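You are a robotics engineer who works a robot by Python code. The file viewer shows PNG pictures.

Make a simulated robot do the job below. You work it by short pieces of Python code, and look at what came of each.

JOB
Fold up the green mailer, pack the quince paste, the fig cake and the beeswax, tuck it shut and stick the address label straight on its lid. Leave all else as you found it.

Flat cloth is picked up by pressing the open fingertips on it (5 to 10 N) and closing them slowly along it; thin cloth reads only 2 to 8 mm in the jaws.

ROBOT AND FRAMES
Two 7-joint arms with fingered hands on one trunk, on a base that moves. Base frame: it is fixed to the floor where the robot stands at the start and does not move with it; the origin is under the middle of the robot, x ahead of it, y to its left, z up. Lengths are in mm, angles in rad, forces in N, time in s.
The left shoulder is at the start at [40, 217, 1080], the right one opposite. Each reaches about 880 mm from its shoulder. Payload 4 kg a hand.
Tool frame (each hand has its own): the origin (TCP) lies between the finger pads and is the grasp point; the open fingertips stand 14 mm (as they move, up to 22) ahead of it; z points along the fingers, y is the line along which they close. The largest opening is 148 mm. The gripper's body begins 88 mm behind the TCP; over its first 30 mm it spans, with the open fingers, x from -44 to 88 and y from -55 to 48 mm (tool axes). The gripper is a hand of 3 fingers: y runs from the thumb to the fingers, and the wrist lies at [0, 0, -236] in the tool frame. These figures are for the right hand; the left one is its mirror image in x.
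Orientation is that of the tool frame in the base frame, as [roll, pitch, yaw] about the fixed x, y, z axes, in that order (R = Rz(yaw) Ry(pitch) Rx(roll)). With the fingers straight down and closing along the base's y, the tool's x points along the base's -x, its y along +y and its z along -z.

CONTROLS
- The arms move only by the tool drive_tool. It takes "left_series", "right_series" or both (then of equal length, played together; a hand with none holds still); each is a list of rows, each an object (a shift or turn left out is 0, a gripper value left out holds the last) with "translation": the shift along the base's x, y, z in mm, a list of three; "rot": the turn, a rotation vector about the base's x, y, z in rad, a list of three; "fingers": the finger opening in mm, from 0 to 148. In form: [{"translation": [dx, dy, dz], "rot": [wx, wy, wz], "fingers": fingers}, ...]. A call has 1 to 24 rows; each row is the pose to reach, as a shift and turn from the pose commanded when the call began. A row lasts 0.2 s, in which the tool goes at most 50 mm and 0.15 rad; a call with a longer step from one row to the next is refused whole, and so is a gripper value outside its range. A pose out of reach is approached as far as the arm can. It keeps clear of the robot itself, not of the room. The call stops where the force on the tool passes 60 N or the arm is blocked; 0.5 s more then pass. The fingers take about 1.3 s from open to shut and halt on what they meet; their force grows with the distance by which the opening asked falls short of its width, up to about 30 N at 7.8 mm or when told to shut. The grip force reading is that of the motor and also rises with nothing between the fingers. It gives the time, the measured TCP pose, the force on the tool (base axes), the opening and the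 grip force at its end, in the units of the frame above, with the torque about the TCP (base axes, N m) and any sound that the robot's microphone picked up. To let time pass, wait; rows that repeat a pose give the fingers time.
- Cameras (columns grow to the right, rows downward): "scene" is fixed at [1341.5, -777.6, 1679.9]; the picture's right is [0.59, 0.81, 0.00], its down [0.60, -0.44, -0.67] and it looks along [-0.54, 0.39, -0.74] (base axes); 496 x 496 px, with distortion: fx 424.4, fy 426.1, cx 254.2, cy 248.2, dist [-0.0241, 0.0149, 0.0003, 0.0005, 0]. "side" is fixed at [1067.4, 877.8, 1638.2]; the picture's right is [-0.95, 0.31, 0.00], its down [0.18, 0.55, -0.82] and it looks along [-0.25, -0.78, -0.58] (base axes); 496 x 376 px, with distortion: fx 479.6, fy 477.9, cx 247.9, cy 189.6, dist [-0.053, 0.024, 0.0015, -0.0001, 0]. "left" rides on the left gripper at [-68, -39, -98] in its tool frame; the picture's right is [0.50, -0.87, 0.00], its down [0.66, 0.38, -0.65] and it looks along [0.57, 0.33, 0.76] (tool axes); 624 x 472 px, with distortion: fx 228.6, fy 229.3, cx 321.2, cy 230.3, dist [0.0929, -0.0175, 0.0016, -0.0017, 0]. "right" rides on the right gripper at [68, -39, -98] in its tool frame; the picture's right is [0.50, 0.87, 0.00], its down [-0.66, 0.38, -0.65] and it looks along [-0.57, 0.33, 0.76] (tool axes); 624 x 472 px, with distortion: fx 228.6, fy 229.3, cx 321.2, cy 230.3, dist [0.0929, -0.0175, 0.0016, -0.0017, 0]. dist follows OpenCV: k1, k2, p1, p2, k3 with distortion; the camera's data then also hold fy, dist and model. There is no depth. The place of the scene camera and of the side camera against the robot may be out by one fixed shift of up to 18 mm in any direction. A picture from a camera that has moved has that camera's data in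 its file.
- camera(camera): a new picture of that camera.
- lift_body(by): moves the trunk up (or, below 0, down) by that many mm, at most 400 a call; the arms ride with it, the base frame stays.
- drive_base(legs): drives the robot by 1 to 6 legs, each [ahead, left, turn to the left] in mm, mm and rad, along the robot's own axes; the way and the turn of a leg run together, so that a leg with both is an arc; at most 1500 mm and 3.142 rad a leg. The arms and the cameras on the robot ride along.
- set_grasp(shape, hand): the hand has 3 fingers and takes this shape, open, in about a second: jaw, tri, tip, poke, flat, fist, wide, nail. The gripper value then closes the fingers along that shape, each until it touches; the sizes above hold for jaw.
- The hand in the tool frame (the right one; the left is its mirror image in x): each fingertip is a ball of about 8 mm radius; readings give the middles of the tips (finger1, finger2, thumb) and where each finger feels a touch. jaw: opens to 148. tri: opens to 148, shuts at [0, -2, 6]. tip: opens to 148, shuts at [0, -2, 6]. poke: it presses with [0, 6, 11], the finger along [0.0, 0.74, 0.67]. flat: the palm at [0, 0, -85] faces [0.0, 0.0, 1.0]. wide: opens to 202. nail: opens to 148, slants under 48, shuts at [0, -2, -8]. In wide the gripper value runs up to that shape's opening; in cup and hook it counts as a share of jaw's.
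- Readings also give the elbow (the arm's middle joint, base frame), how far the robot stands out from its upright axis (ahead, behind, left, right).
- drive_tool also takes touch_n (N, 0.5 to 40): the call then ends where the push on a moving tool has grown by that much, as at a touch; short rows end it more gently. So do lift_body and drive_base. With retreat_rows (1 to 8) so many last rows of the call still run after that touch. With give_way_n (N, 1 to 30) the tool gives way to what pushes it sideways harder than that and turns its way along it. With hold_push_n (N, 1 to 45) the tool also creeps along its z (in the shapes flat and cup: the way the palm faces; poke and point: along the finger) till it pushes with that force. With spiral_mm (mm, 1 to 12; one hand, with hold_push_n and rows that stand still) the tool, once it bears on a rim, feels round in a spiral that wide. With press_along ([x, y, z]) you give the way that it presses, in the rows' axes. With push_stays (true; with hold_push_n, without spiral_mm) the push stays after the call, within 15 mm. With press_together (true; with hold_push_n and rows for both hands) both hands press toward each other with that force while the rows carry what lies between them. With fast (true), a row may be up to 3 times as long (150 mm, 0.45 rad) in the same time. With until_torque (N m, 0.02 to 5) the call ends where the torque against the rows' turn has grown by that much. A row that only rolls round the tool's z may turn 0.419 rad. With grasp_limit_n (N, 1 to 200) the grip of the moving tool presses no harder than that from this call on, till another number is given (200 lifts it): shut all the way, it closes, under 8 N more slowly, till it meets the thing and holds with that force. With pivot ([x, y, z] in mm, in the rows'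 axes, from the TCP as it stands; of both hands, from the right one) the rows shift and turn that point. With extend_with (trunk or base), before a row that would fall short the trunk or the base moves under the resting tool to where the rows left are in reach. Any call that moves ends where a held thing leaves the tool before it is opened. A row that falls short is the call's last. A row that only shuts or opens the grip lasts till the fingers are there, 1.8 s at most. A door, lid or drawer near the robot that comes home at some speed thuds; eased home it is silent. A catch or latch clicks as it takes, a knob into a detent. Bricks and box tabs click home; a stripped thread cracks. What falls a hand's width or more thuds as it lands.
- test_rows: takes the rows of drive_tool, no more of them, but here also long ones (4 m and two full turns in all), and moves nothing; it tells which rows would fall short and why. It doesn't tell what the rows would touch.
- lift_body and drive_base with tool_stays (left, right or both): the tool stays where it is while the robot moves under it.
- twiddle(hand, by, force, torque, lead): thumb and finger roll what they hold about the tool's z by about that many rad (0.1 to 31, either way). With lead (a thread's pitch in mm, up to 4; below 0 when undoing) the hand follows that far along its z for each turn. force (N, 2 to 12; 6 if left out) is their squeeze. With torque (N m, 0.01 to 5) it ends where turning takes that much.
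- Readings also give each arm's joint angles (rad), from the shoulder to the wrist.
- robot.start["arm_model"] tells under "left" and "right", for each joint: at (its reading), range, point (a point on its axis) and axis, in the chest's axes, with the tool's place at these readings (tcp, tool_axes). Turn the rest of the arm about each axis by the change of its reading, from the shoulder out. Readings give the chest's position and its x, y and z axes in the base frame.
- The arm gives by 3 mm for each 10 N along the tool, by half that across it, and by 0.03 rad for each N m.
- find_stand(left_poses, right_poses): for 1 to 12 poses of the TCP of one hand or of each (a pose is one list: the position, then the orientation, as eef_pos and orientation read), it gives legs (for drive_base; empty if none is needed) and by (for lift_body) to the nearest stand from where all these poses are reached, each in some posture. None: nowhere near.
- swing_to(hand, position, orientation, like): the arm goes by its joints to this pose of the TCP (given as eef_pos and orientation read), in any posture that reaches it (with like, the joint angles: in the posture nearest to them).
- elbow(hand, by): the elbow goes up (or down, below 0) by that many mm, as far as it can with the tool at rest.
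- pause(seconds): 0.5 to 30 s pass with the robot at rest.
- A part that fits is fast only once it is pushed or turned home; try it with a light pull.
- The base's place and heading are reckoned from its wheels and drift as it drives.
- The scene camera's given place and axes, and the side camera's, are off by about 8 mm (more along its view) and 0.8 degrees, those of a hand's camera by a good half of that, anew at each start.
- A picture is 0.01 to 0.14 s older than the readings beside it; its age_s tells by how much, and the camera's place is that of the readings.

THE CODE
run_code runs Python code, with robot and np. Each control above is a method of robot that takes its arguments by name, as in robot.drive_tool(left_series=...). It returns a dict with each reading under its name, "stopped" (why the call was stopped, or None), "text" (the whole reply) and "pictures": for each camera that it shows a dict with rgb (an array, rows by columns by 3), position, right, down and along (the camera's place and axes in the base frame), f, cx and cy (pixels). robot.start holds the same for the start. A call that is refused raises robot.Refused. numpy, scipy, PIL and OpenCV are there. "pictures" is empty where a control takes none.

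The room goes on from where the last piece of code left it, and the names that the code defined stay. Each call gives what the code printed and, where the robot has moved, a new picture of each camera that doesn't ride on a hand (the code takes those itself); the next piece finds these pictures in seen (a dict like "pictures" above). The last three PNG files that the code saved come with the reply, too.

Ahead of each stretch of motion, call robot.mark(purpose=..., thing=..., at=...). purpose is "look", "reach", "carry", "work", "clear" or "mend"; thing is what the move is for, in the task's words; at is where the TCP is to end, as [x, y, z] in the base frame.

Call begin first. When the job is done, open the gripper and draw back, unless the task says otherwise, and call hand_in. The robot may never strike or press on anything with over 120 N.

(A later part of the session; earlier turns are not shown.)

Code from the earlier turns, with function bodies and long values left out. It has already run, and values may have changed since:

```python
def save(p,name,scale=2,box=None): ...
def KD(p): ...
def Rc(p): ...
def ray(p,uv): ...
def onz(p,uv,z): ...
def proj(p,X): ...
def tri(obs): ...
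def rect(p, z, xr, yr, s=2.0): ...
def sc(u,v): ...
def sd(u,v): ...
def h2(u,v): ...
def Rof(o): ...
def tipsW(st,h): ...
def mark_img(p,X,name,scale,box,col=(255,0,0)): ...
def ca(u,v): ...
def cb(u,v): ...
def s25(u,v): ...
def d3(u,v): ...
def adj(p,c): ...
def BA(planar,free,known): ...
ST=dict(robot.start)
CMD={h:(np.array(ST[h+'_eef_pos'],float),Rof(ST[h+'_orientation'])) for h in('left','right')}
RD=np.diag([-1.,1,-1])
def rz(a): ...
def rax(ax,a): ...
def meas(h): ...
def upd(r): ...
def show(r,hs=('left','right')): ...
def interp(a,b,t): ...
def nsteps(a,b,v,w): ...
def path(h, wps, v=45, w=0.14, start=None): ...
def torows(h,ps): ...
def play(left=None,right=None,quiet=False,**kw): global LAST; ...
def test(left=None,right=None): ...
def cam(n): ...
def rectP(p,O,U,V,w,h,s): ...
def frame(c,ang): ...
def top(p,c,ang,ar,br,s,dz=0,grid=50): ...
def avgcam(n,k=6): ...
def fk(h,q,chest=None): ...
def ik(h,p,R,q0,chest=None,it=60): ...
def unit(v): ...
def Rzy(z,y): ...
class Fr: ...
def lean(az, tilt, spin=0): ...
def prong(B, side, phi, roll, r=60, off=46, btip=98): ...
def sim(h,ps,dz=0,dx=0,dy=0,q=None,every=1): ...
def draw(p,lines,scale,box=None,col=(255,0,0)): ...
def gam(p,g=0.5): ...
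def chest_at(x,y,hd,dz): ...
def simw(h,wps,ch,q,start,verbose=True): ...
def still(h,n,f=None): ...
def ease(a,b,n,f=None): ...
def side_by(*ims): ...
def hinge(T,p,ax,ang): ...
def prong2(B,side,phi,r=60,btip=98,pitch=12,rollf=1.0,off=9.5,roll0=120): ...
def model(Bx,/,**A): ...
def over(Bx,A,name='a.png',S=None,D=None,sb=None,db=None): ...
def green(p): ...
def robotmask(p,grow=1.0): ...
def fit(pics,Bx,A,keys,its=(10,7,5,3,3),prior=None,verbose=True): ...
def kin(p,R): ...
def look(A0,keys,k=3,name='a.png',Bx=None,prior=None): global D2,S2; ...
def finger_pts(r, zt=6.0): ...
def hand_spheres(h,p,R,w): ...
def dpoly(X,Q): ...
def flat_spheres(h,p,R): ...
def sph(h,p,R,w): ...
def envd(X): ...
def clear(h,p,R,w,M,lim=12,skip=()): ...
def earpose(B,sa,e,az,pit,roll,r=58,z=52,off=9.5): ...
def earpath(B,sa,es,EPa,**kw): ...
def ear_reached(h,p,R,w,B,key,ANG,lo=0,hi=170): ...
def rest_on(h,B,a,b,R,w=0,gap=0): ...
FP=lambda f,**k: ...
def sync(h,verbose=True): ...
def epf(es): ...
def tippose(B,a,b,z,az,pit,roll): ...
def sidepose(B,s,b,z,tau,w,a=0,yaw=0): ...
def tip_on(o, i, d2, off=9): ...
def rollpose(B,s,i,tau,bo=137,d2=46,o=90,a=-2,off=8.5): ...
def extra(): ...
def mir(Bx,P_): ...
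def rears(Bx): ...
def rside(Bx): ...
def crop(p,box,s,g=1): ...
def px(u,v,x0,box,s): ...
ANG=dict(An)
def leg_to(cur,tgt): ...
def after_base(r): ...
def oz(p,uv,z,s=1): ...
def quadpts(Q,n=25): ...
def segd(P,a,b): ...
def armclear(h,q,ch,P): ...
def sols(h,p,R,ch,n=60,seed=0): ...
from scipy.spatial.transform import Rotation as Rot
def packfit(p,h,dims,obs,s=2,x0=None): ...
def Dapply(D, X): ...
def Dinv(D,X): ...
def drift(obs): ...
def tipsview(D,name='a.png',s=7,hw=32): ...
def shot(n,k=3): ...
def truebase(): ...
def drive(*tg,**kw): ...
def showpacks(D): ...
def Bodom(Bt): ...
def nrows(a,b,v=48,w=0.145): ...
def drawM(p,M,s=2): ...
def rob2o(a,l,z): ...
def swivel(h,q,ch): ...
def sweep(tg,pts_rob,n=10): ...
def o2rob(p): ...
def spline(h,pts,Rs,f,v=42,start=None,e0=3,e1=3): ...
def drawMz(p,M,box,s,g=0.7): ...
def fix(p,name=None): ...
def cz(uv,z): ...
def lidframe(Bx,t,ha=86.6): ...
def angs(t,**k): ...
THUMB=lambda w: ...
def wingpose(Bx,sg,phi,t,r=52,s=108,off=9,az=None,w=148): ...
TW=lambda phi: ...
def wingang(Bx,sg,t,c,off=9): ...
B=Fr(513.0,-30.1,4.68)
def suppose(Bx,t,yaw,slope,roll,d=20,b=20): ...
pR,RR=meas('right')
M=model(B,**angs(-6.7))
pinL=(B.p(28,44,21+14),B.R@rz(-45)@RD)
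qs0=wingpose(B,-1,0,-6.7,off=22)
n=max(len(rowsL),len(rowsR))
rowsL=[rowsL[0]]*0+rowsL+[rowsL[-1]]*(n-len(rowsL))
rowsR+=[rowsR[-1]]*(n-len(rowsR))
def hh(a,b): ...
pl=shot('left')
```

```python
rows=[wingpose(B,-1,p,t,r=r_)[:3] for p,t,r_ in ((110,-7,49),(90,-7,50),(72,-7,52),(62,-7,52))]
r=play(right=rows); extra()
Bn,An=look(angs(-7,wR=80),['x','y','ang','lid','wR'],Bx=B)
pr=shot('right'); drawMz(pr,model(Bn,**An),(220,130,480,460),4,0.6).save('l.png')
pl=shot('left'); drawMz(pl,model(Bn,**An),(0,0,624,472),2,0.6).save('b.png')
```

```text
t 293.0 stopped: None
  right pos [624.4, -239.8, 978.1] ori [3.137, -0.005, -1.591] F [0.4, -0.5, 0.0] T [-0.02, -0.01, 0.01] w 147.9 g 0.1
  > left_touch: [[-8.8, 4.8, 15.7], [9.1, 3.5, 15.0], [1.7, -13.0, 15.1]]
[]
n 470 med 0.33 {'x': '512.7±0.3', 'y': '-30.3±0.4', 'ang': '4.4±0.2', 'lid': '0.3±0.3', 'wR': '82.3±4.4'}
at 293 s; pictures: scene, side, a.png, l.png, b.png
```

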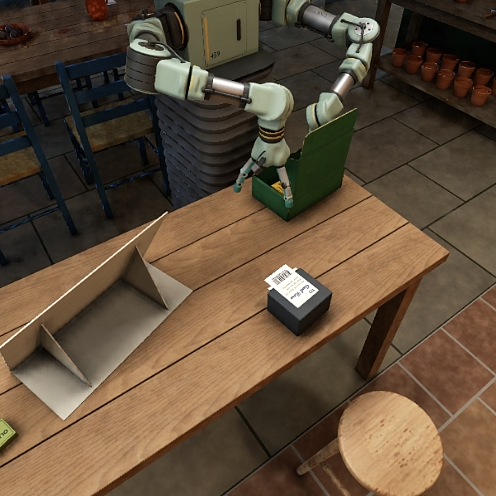

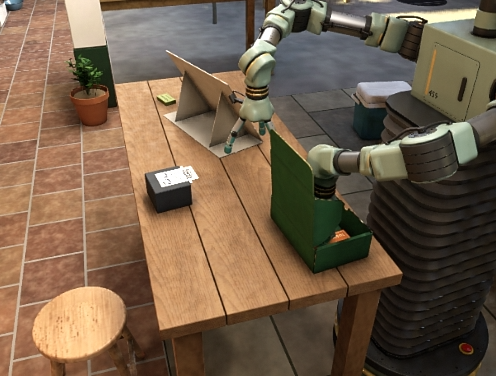

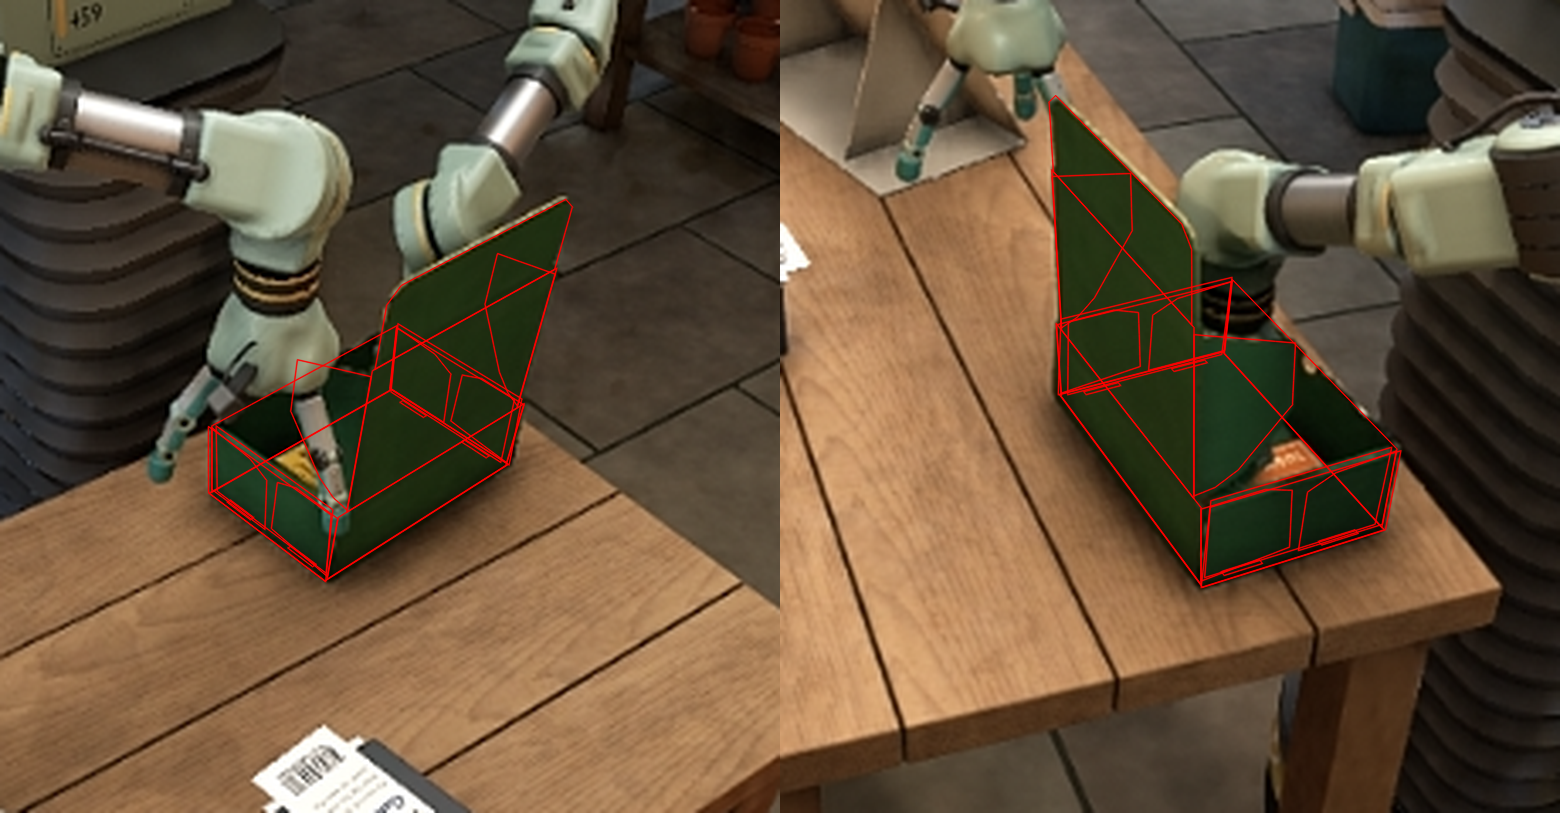

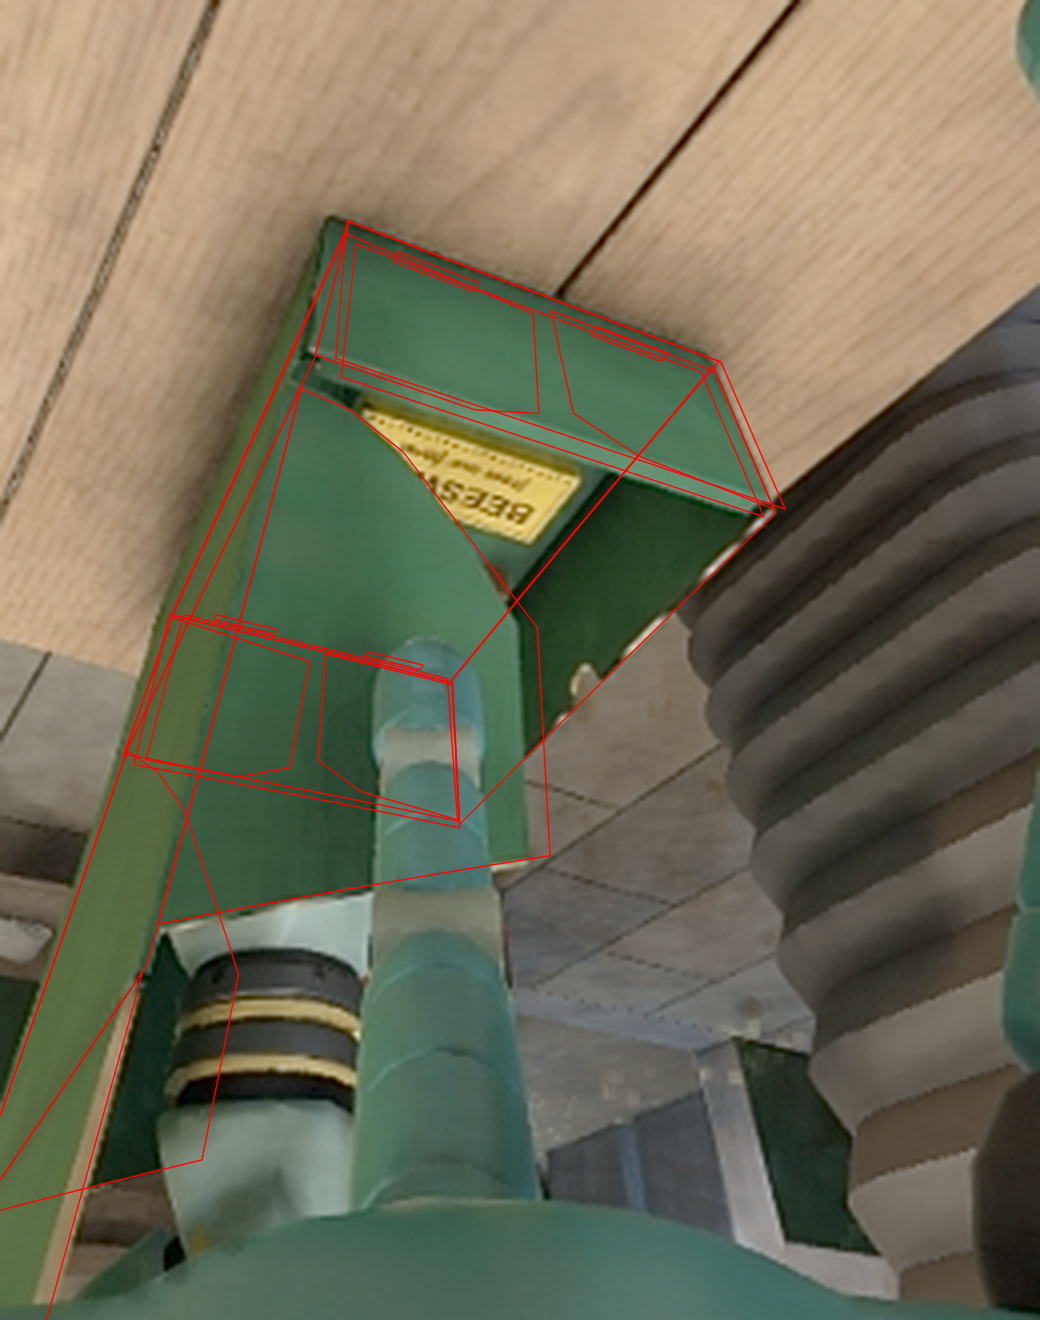

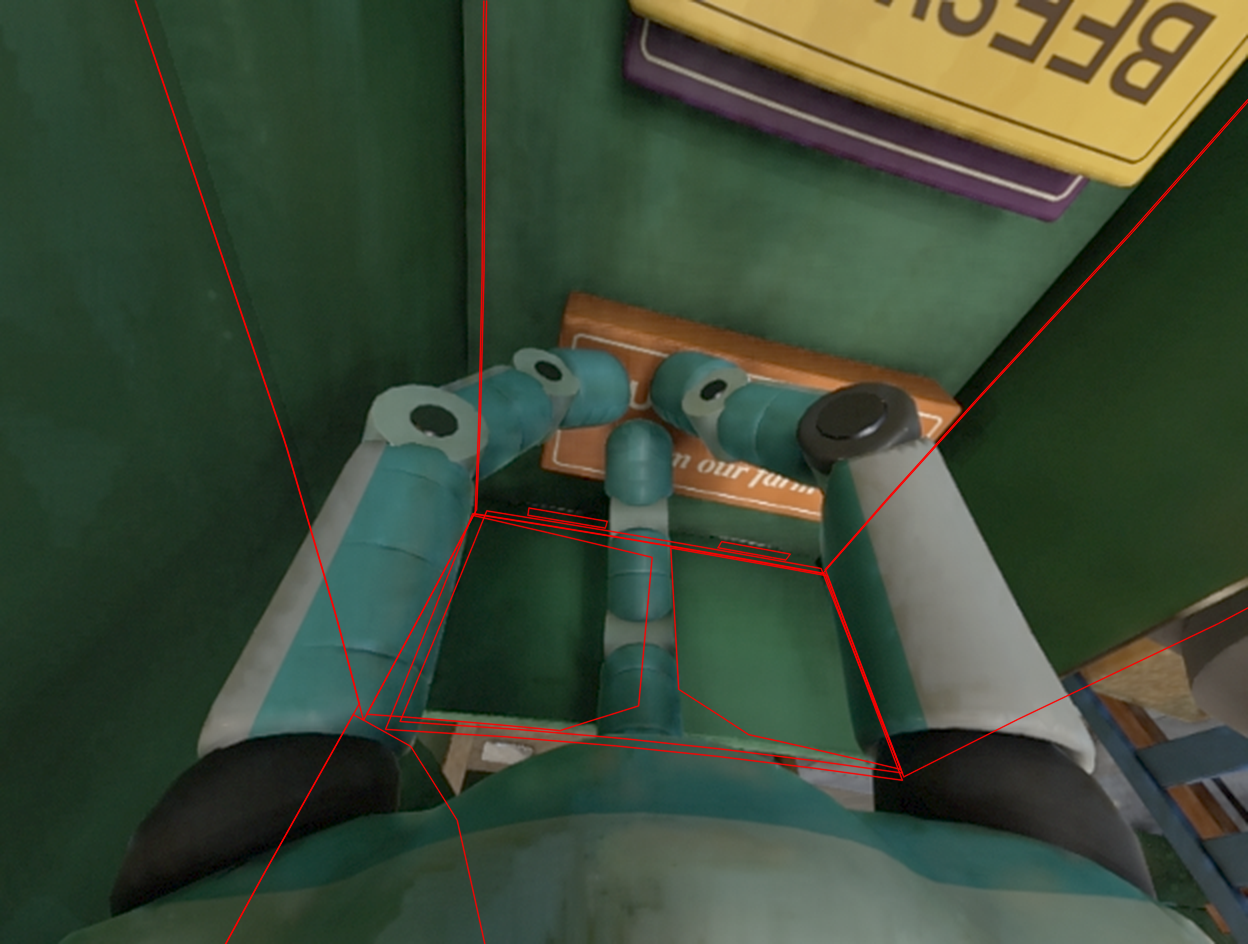

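```python
B=Fr(513.6,-30.2,4.6); ANG['wR']=83
WP=104; RH=WP/2+8; MID=np.array([0,RH/2,6.]); THB=np.array([0,-RH,6.]); LL=155.5
def flapc(Bx,t,phi,r,off=9,ha=86.6):
    H,th,n,bb=lidframe(Bx,t,ha); f=np.radians(phi); fd=np.cos(f)*th+np.sin(f)*n; m=np.sin(f)*th-np.cos(f)*n
    return H+LL*th+r*fd+off*m
def Rlean(Bx,lam): return Bx.R@rax([0,1,0],-lam)@rz(90)@RD
def flappose(Bx,t,phi,r,lam,off=9,b=8,ha=86.6):
    R=Rlean(Bx,lam); return flapc(Bx,t,phi,r,off,ha)+b*Bx.R[:,1]-R@MID,R,WP
def thumbgap(Bx,t,pose,ha=86.6):
    H,th,n,bb=lidframe(Bx,t,ha); d=pose[0]+pose[1]@THB-H; return -(d@n)-9,d@th
from scipy.optimize import brentq
def lamtouch(Bx,t,phi,r,gap=0,ha=86.6): return brentq(lambda l:thumbgap(Bx,t,flappose(Bx,t,phi,r,l,ha=ha),ha)[0]-gap,t-75,t-5)
T0=12
sp=suppose(B,T0,40,10,220,20,8)
seq=[(-5,0,64,0),(T0,5,64,0),(T0,35,62,-5),(T0,60,58,-12),(T0,88,55,-20)]+[(t,104,54,lamtouch(B,t,104,54)) for t in (14,30,45,58,66)]
for t,phi,r_,lam in seq:
    P=flappose(B,t,phi,r_,lam); M_=model(B,**angs(t,tuck=phi))
    print(t,phi,round(lam),np.round(B.loc(P[0])),'wrist',np.round(B.loc(P[0]-236*P[1][:,2])),np.round(thumbgap(B,t,P)),clear('right',*P,M_,12), (clear('left',sp[0],sp[1],'flat',M_,14),hh((sp[0],sp[1],'flat'),P)) if phi<90 else '')
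sync('left',False); sync('right',False)
f0=flappose(B,-5,0,64,0,off=22)
rowsR=spline('right',[B.p(120,-222,270),B.p(165,-150,345),f0[0]+B.R@[5,-20,22],f0[0]],[B.R@rz(87)@RD,f0[1],f0[1],f0[1]],[148,130,WP,WP,WP],v=40)
pL,RL=meas('left'); pup=B.p(0,35,195)
rowsL=spline('left',[pL+[0,0,25],B.p(15,40,130),pup],[RL,RL,B.R@rz(-30)@RD],8,v=25)
M=model(B,**angs(-5))
for a in rowsR:
    c=clear('right',*a,M,20)
    if c: print(np.round(B.loc(a[0])),c)
t=test(right=rowsR+[flappose(B,*s) for s in seq] if len(rowsR)+len(seq)<=24 else [f0]+[flappose(B,*s) for s in seq])
rot=spline('left',[sp[0]],[sp[1]],8,start=(pup,B.R@rz(-30)@RD)); print(len(rot))
t=test(left=[rowsL[-1]]+rot)
for a in rot:
    c=clear('left',a[0],a[1],'flat',M,25)
    if c: print(np.round(B.loc(a[0])),c)
```

```text
-5 0 0 [145.   8. 303.] wrist [145.   8. 539.] [ 90. 227.] {'tuck:f1': -3, 'tuck:f2': -3} ({}, 104)
12 5 0 [ 74.   8. 301.] wrist [ 74.   8. 537.] [ 82. 201.] {'tuck:f1': 0, 'tuck:f2': 0} ({'lid:f1': -1, 'tuck:f1': 13}, 79)
12 35 -5 [ 45.   8. 283.] wrist [ 66.   8. 518.] [ 49. 185.] {'tuck:f1': 0, 'tuck:f2': 0} ({'lid:f1': -1, 'tuck:f1': 13}, 63)
12 60 -12 [ 32.   8. 257.] wrist [ 82.   8. 488.] [ 27. 156.] {'tuck:f1': 0, 'tuck:f2': 0} ({'lid:f1': -1, 'tuck:f1': 13}, 33)
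12 88 -20 [ 29.   8. 225.] wrist [110.   8. 447.] [ 13. 119.] {'tuck:f1': 0, 'tuck:f2': 0} ({'lid:f1': -1, 'tuck:f1': 11, 'tuck:th': 11}, 18)
14 104 -31 [ 26.   8. 202.] wrist [148.   8. 404.] [ 0. 87.] {'lid:th': 0, 'tuck:f1': 0, 'tuck:f2': 0} 
30 104 -15 [ -6.   8. 180.] wrist [ 56.   8. 408.] [-0. 87.] {'lid:th': 0, 'tuck:f1': 0, 'tuck:f2': 0} 
45 104 0 [-29.   8. 153.] wrist [-29.   8. 389.] [ 0. 87.] {'lid:th': 0, 'tuck:f1': 0, 'tuck:f2': 0} 
58 104 13 [-43.   8. 125.] wrist [-95.   8. 355.] [ 0. 87.] {'lid:th': 0, 'tuck:f1': -1, 'tuck:f2': -1} 
66 104 21 [-48.   8. 107.] wrist [-132.    8.  327.] [ 0. 87.] {'F:f1': 3, 'F:f2': 3, 'lid:th': 0, 'tuck:f1': -1, 'tuck:f2': -1} 
[  95. -219.  206.] {'wR:f2': 18}
[162. -10. 322.] {'tuck:f1': 18, 'tuck:f2': 18}
[159.   2. 309.] {'tuck:f1': 13, 'tuck:f2': 13}
[158.   8. 301.] {'tuck:f1': 9, 'tuck:f2': 9}
right hand would fall short: row 15, 16, 17, 18, 19, 20, 21, 22, 23 (row 15: the arm would meet the other arm; short by 36.0 mm and 0.0 rad; another posture of the arm reaches the last pose; with extend_with the robot looks for a place from which the rows are in reach)
right fingertips at the last pose, as now bent (base frame): [[435.0, -99.0, 868.0], [423.0, 42.0, 867.0], [543.0, -19.0, 912.0]]
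19
left hand would fall short: row 12, 13, 14, 15, 16 (row 12: joint 5 at its end (1 is at the shoulder); short by 4.0 mm and 0.122 rad; another posture of the arm reaches the last pose; with extend_with the robot looks for a place from which the rows are in reach)
left fingertips at the last pose, as now bent (base frame): [[550.0, -20.0, 990.0], [545.0, -34.0, 976.0], [536.0, -35.0, 994.0]]
[ 26.   2. 203.] {'oL:palm': 25}
at 293 s; pictures: scene, side
```

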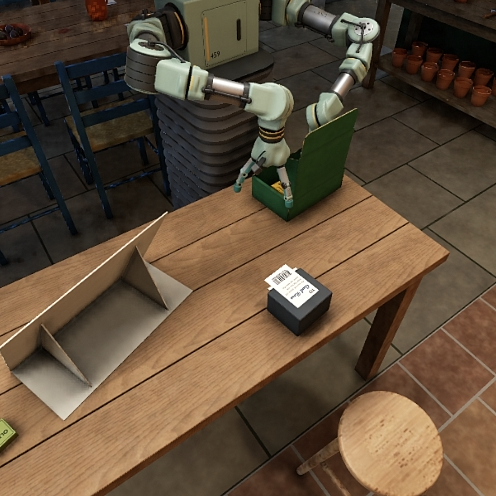

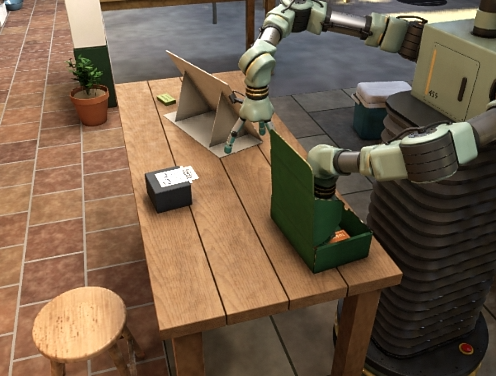

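```python
ch=(np.array(ST['chest position']),rz(2.9))
pup=B.p(-25,55,205); Rup=B.R@rz(-35)@RD
qa=np.array(ST['left_joint angles'])
for z in (80,140,205): qa,e1,e2=ik('left',B.p(-25,55,z),Rup,qa,ch)
print(np.round(qa,2),np.round(B.loc(fk('left',qa,ch)[2][3])))
pre=sp[0]-25*sp[1][:,2]
for q0 in ([1.06,0.59,-2.07,1.98,-0.95,-1.45,-1.35],[0.8,0.65,-1.7,1.98,-1.15,-1.15,-1.5],[0.55,0.65,-1.35,1.98,-1.3,-0.85,-1.6]):
    qb,e1,e2=ik('left',pre,sp[1],np.array(q0),ch); print('end',np.round(qb,2),round(e1,1),np.round(B.loc(fk('left',qb,ch)[2][3])))
    for s in np.linspace(0,1,7):
        p,R,pts,_=fk('left',qa+(qb-qa)*s,ch); print('   ',np.round(B.loc(p)),np.round(B.loc(pts[5])),clear('left',p,R,'flat',M,30))
```

```text
[ 1.84  0.39 -1.9   1.96 -1.85  1.51 -1.08] [-63. 321. 518.]
end [ 1.03  0.63 -2.08  2.   -0.98 -1.48 -1.32] 0.0 [-140.  406.  261.]
    [-25.  55. 205.] [-25.  55. 441.] {}
    [-44. -15. 164.] [-23.  73. 381.] {}
    [-59. -75. 157.] [-31.  91. 322.] {}
    [ -54. -108.  172.] [-49. 109. 264.] {}
    [ -30. -102.  192.] [-76. 128. 209.] {'wR:f1': 23}
    [ -2. -57. 200.] [-113.  148.  160.] {}
    [  8.  18. 195.] [-157.  167.  118.] {'oL:palm': 30, 'column:palm': 25}
end [ 0.78  0.7  -1.73  2.   -1.19 -1.15 -1.47] 0.0 [-192.  426.  217.]
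    [-25.  55. 205.] [-25.  55. 441.] {}
    [-46. -18. 165.] [-23.  72. 382.] {}
    [-62. -78. 160.] [-31.  89. 323.] {}
    [ -58. -111.  177.] [-49. 108. 265.] {}
    [ -36. -105.  197.] [-76. 127. 210.] {'wR:f1': 28}
    [ -7. -59. 204.] [-113.  147.  161.] {}
    [  8.  18. 195.] [-157.  167.  118.] {'oL:palm': 30, 'column:palm': 25}
end [ 0.53  0.7  -1.38  2.   -1.38 -0.86 -1.56] 0.0 [-243.  426.  177.]
    [-25.  55. 205.] [-25.  55. 441.] {}
    [-50. -24. 167.] [-25.  67. 382.] {}
    [-68. -88. 164.] [-33.  83. 324.] {}
    [ -64. -120.  183.] [-51. 100. 266.] {}
    [ -40. -112.  203.] [-77. 120. 212.] {}
    [ -9. -64. 208.] [-113.  143.  161.] {}
    [  8.  18. 195.] [-157.  167.  118.] {'oL:palm': 30, 'column:palm': 25}
at 293 s; pictures: none, as the robot has not moved
```

```python
pup=B.p(-30,85,215)
rowsL=spline('left',[pL+[0,0,25],B.p(8,46,125),pup],[RL,RL,Rup],8,v=32)
rowsR=spline('right',[B.p(118,-228,268),B.p(160,-170,340)],[B.R@rz(87)@RD,f0[1]],[148,130,WP],v=32)
n=max(len(rowsL),len(rowsR)); rowsL+=[rowsL[-1]]*(n-len(rowsL)); rowsR+=[rowsR[-1]]*(n-len(rowsR))
for a,b in zip(rowsL,rowsR):
    c=clear('left',*a,M,10); d=clear('right',*b,M,10)
    if c or d: print(np.round(B.loc(a[0])),c,d)
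t=test(left=rowsL,right=rowsR)
if 'short' not in t['text']:
    robot.mark(purpose='reach',thing='green mailer (tuck flap)',at=[float(x) for x in sp[0]])
    r=play(left=rowsL,right=rowsR); extra()
    r=robot.set_grasp(shape='flat',hand='left'); upd(r); print(ST['left_fingertips'],ST['left_joint angles'],ST['left_width'],ST['time_s'])
    qa=np.array(ST['left_joint angles']); qb,e1,e2=ik('left',pre,sp[1],np.array([0.9,0.67,-1.9,2,-1.1,-1.3,-1.4]),ch); print(np.round(qb,2))
    for s in np.linspace(0,1,9):
        p,R,pts,_=fk('left',qa+(qb-qa)*s,ch); print('   ',np.round(B.loc(p)),np.round(B.loc(pts[5])),clear('left',p,R,'flat',M,30))
Bn,An=look(angs(-5),['x','y','ang','lid','wL','wR'],Bx=B)
```

```text
[29. 43. 33.] {'B:f1': 4, 'lid:f1': 6} {}
[29. 43. 48.] {'B:f1': 6, 'lid:f1': 5} {}
[28. 43. 70.] {'lid:f1': 8} {}
every row is in reach
left fingertips at the last pose, as now bent (base frame): [[489.0, 52.0, 991.0], [471.0, 62.0, 991.0], [471.0, 42.0, 991.0]]
right fingertips at the last pose, as now bent (base frame): [[652.0, -260.0, 1115.0], [640.0, -119.0, 1115.0], [768.0, -179.0, 1115.0]]
t 296.3 stopped: None
  left pos [477.3, 52.5, 998.7] ori [3.137, -0.007, 2.613] F [-0.5, -0.2, 0.0] T [0.0, 0.01, -0.03] w 8.6 g 0.0
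  right pos [686.4, -185.4, 1120.5] ori [3.138, 0.004, -1.486] F [0.5, 0.3, 0.3] T [0.0, 0.01, 0.0] w 102.8 g 0.0
[]
[[-12.2, 13.0, 14.2], [17.4, 8.5, 15.2], [-0.2, 32.1, -9.5]] [1.894, 0.468, -1.913, 2.049, -1.843, 1.522, -1.093] 142.3 297.2
[ 0.9   0.68 -1.9   2.   -1.1  -1.31 -1.41]
    [-36.  85. 220.] [-38.  84. 456.] {}
    [-48.  27. 185.] [-33.  93. 411.] {}
    [-60. -27. 171.] [-33. 103. 366.] {}
    [-66. -70. 173.] [-40. 112. 320.] {}
    [-59. -95. 185.] [-52. 123. 275.] {}
    [-42. -98. 198.] [-70. 133. 232.] {}
    [-19. -79. 206.] [-94. 144. 190.] {}
    [  0. -38. 205.] [-123.  155.  152.] {}
    [  8.  18. 195.] [-157.  167.  118.] {'oL:palm': 30, 'column:palm': 25}
n 567 med 0.36 {'x': '512.8±0.3', 'y': '-30.2±0.4', 'ang': '4.8±0.2', 'lid': '-0.0±0.2', 'wL': '77.4±3.0', 'wR': '84.8±2.5'}
at 297 s; pictures: scene, side, a.png
```

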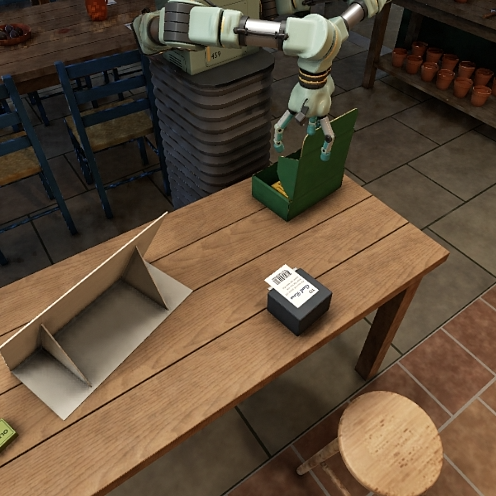

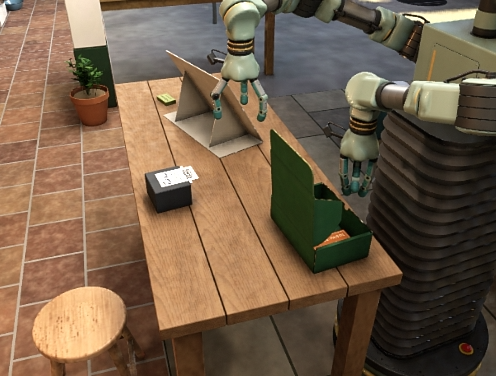

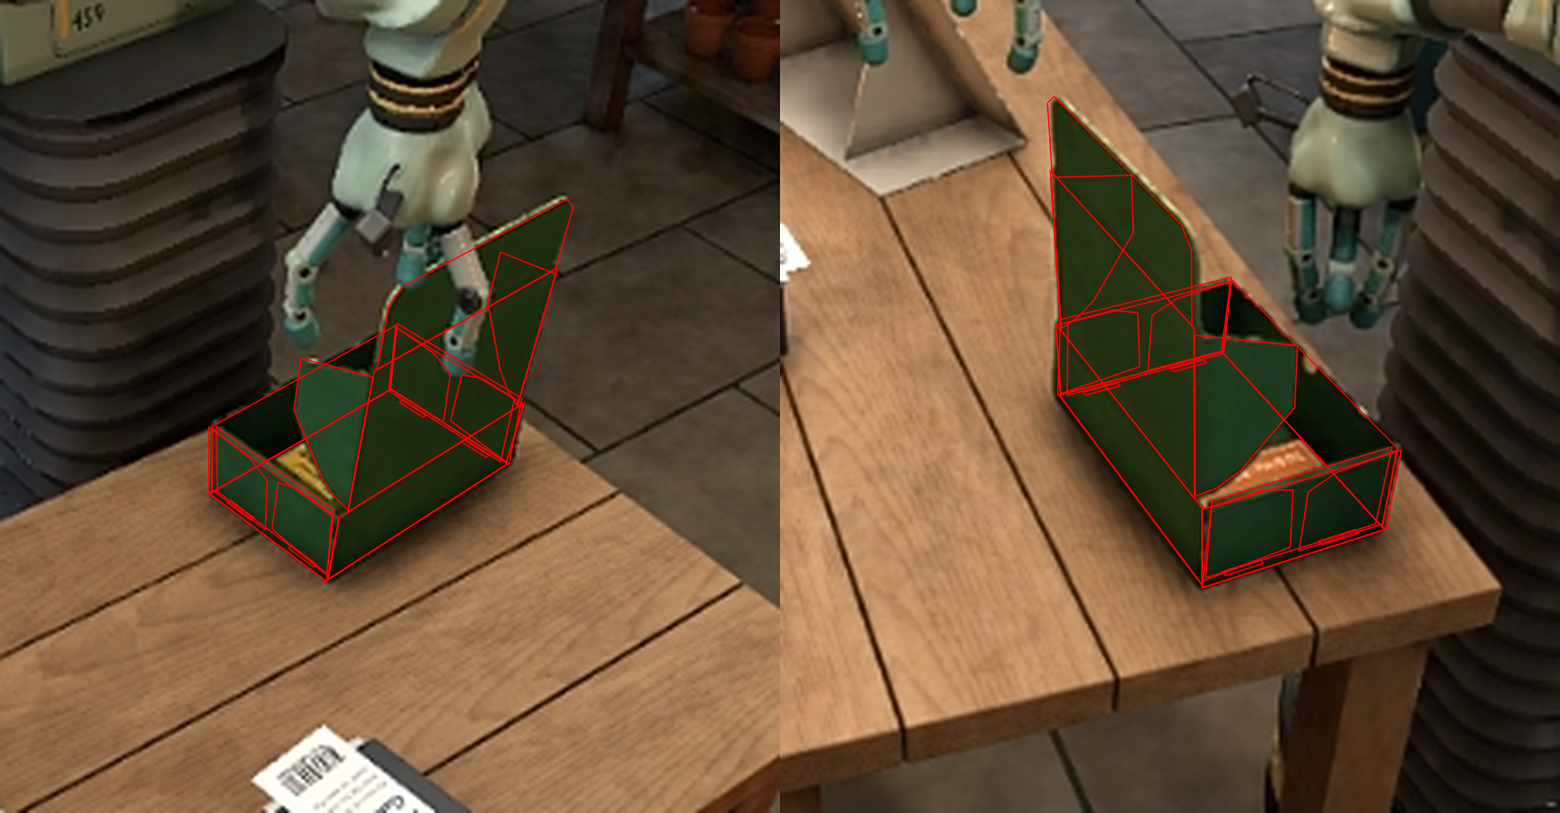

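```python
rpy=Rot.from_matrix(sp[1]).as_euler('xyz')
r=robot.swing_to(hand='left',position=[float(x) for x in pre],orientation=[float(x) for x in rpy],like=[float(x) for x in qb]); upd(r)
print(r['stopped'],ST['time_s'],ST['left_eef_pos'],ST['left_orientation'],rpy,ST['left_joint angles'],ST['left_elbow'],ST['left_wrist_force'],ST['left_fingertips'])
CMD['left']=(pre,sp[1]); sync('left'); CMD['left']=(CMD['left'][0],sp[1])
Bn,An=look(angs(-5),['x','y','ang','lid'],Bx=B)
pl=shot('left'); drawMz(pl,model(Bn,**An),(0,0,624,472),2,0.6).save('l.png')
rowsR=spline('right',[f0[0]+B.R@[6,-40,25],f0[0]],[f0[1],f0[1]],WP,v=40)
rowsL=ease(CMD['left'],sp[:2],len(rowsR))
fl=[flappose(B,*s) for s in seq[:5]]
t=test(left=rowsL+[rowsL[-1]]*len(fl),right=rowsR+fl)
```

```text
Traceback (most recent call last):
  File "code156", line 2, in <module>
    r=robot.swing_to(hand='left',position=[float(x) for x in pre],orientation=[float(x) for x in rpy],like=[float(x) for x in qb]); upd(r)
Refused: it found no way there; nothing moved
at 297 s; pictures: scene, side
```

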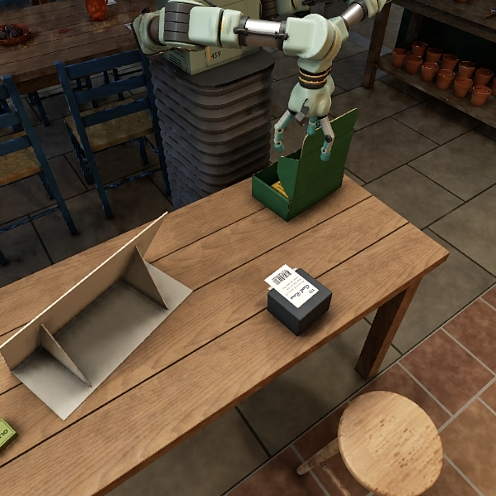

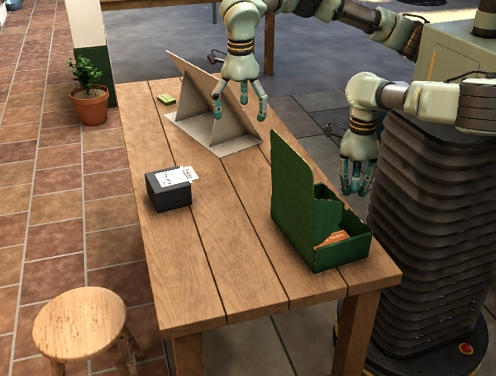

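```python
sync('left',False)
def tq(left=None,right=None):
    import io,contextlib
    with contextlib.redirect_stdout(io.StringIO()): t=test(left=left,right=right)
    return t['text'].split('\n')[0][:260]
def via(frac,dev):
    Ra,Rb_=CMD['left'][1],sp[1]; rv=Rot.from_matrix(Rb_@Ra.T).as_rotvec(); Rm=Rot.from_rotvec(rv*frac).as_matrix()@Ra
    tgt=B.R@unit(np.array([-0.3,-0.9,-0.25])); ax=unit(np.cross(Rm[:,2],tgt))
    return Rot.from_rotvec(ax*np.radians(dev)).as_matrix()@Rm
for dev in (0,15,25,35,45):
    Rm=via(0.5,dev); pm=B.p(-30,40,200)
    rows=[x[:2] for x in spline('left',[pm,pre,sp[0]],[Rm,sp[1],sp[1]],8,v=42,e0=2,e1=2)]
    print(dev,len(rows),np.round(B.R.T@Rm[:,2],2),tq(left=rows), min([min(clear('left',*x,'flat',M,40).values(),default=40) for x in rows]))
```

```text
Traceback (most recent call last):
  File "code157", line 13, in <module>
    print(dev,len(rows),np.round(B.R.T@Rm[:,2],2),tq(left=rows), min([min(clear('left',*x,'flat',M,40).values(),default=40) for x in rows]))
                                                  ~~^^^^^^^^^^^
  File "code157", line 4, in tq
    with contextlib.redirect_stdout(io.StringIO()): t=test(left=left,right=right)
                                                      ~~~~^^^^^^^^^^^^^^^^^^^^^^^
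  File "code6", line 56, in test
    if s: kw[h+'_series']=torows(h,s)
                          ~~~~~~^^^^^
  File "code6", line 34, in torows
    for p,R,f in ps:
        ^^^^^
ValueError: not enough values to unpack (expected 3, got 2)
at 297 s; pictures: scene, side
```

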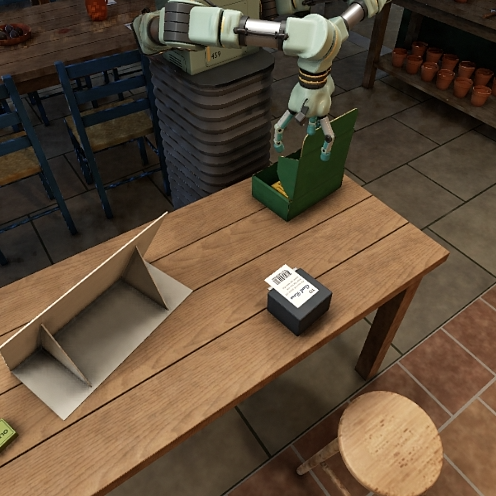

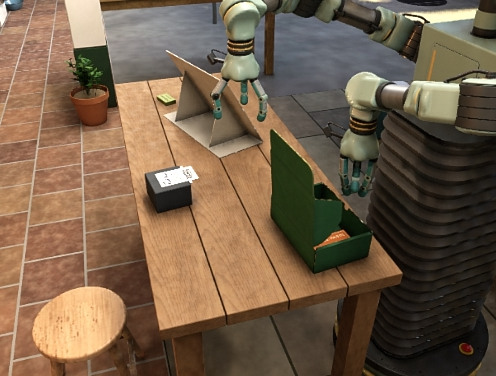

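```python
NF=lambda rows:[(x[0],x[1],None) for x in rows]
print(torows('left',NF([CMD['left']])))
for dev in (0,15,25,35,45):
    Rm=via(0.5,dev); pm=B.p(-30,40,200)
    rows=NF(spline('left',[pm,pre,sp[0]],[Rm,sp[1],sp[1]],8,v=42,e0=2,e1=2))
    print(dev,len(rows),np.round(B.R.T@Rm[:,2],2),tq(left=rows), min([min(clear('left',*x[:2],'flat',M,40).values(),default=40) for x in rows]))
```

```text
[{'translation': [0.0, 0.0, 0.0], 'rot': [0.0, 0.0, 0.0]}]
0 19 [ 0.49 -0.65 -0.58] left hand would fall short: row 10, 11 (row 10: joint 4, 5 at its end (1 is at the shoulder); short by 3.0 mm and 0.052 rad; another posture of the arm reaches the last pose; with extend_with the robot looks for a place from which the rows are in reach) 25
15 19 [ 0.28 -0.8  -0.53] every row is in reach 25
25 20 [ 0.13 -0.87 -0.48] every row is in reach 25
35 21 [-0.02 -0.91 -0.41] every row is in reach 25
45 23 [-0.18 -0.93 -0.33] every row is in reach 9
at 297 s; pictures: scene, side
```

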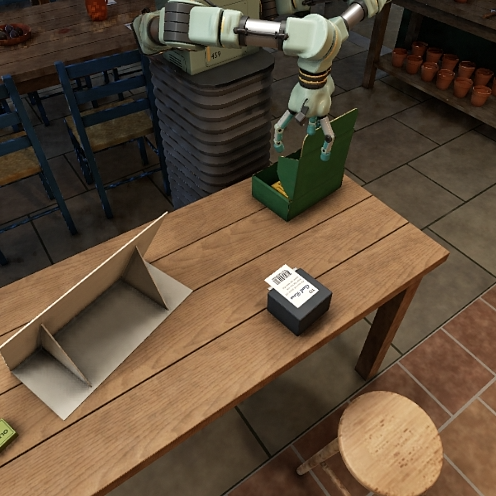

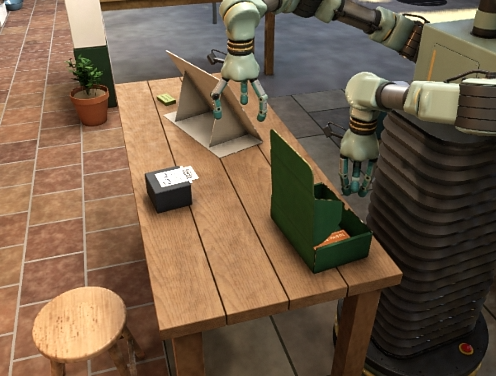

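```python
Rm=via(0.5,22)
rowsL=NF(spline('left',[pm,pre,sp[0]],[Rm,sp[1],sp[1]],8,v=42,e0=2,e1=2))
rr=spline('right',[f0[0]+B.R@[6,-40,25],f0[0]],[f0[1],f0[1]],WP,v=30)
rowsR=[(*CMD['right'],WP)]*(len(rowsL)-len(rr))+rr
print(len(rowsL),tq(left=rowsL,right=rowsR))
Ls=rowsL[3::3]+[rowsL[-1]]; Rs=rowsR[3::3]+[rowsR[-1]]
fl=[flappose(B,*s) for s in seq[:5]]
print(tq(left=Ls+[Ls[-1]]*5,right=Rs+fl))
back=(sp[0]-95*sp[1][:,2]+[0,0,0],sp[1],None)
fl2=[flappose(B,*s) for s in seq[5:]]
for off in ([0,0,0],[20,40,15],[30,80,20]):
    bk=(back[0]+B.R@off,sp[1],None); print(off,np.round(B.loc(bk[0])),np.round(B.loc(bk[0]-236*sp[1][:,2])),tq(left=Ls+[Ls[-1]]*5+[bk]*6,right=Rs+fl+[fl[-1]]+fl2))
```

```text
20 every row is in reach
every row is in reach
[0, 0, 0] [-41.  62. 172.] [-206.  211.   95.] every row is in reach
[20, 40, 15] [-21. 102. 187.] [-186.  251.  110.] every row is in reach
[30, 80, 20] [-11. 142. 192.] [-176.  291.  115.] every row is in reach
at 297 s; pictures: scene, side
```

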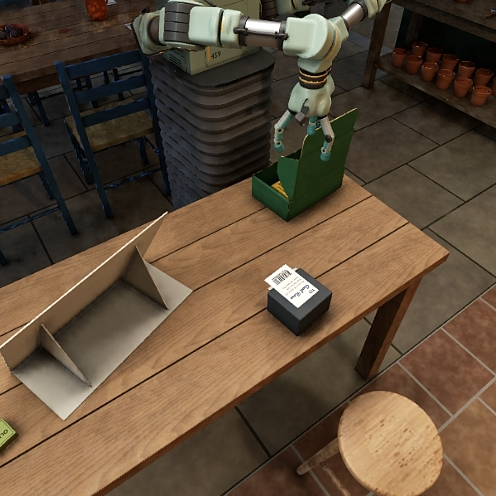

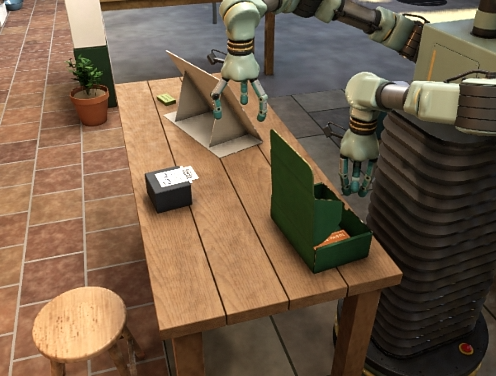

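```python
robot.mark(purpose='reach',thing='green mailer (tuck flap)',at=[float(x) for x in f0[0]])
r=play(left=rowsL,right=NF(rowsR)); extra()
print(ST['left_joint angles'],np.round(B.loc(ST['left_elbow'])),ST['left_fingertips'],[np.round(B.loc(t),1) for t in tipsW(ST,'left')],[np.round(B.loc(t),1) for t in tipsW(ST,'right')])
Bn,An=look(angs(-5),['x','y','ang','lid'],Bx=B)
pl=shot('left'); drawMz(pl,model(Bn,**An),(0,0,624,472),2,0.6).save('l.png')
pr=shot('right'); drawMz(pr,model(Bn,**An),(0,0,624,472),2,0.6).save('b.png')
```

```text
t 302.5 stopped: None
  left pos [540.0, -24.4, 984.7] ori [-1.094, 0.775, -1.88] F [0.3, 0.4, -0.1] T [0.05, 0.01, 0.02] w 0.0 g 0.0
  right pos [668.9, -9.4, 1081.6] ori [3.138, 0.004, -1.486] F [-1.5, -0.5, 0.4] T [0.0, 0.0, 0.0] w 102.9 g 0.1
[]
[0.077, 0.375, -0.634, 1.988, -2.506, -0.12, -1.061] [-350.  336.   88.] [[-12.6, 13.6, 15.4], [15.6, 8.2, 14.8], [0.4, 33.5, -10.6]] [array([ 50. ,   7.7, 208.2]), array([ 38.3, -12.7, 191.7]), array([ 41.4,  23.6, 178. ])] [array([126.8, -44.1, 294. ]), array([126.3,  59.2, 294.1]), array([216.1,   8.5, 293.5])]
n 468 med 0.3 {'x': '512.5±0.3', 'y': '-29.5±0.4', 'ang': '4.5±0.2', 'lid': '1.3±0.4'}
at 302 s; pictures: scene, side, a.png, l.png, b.png
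```

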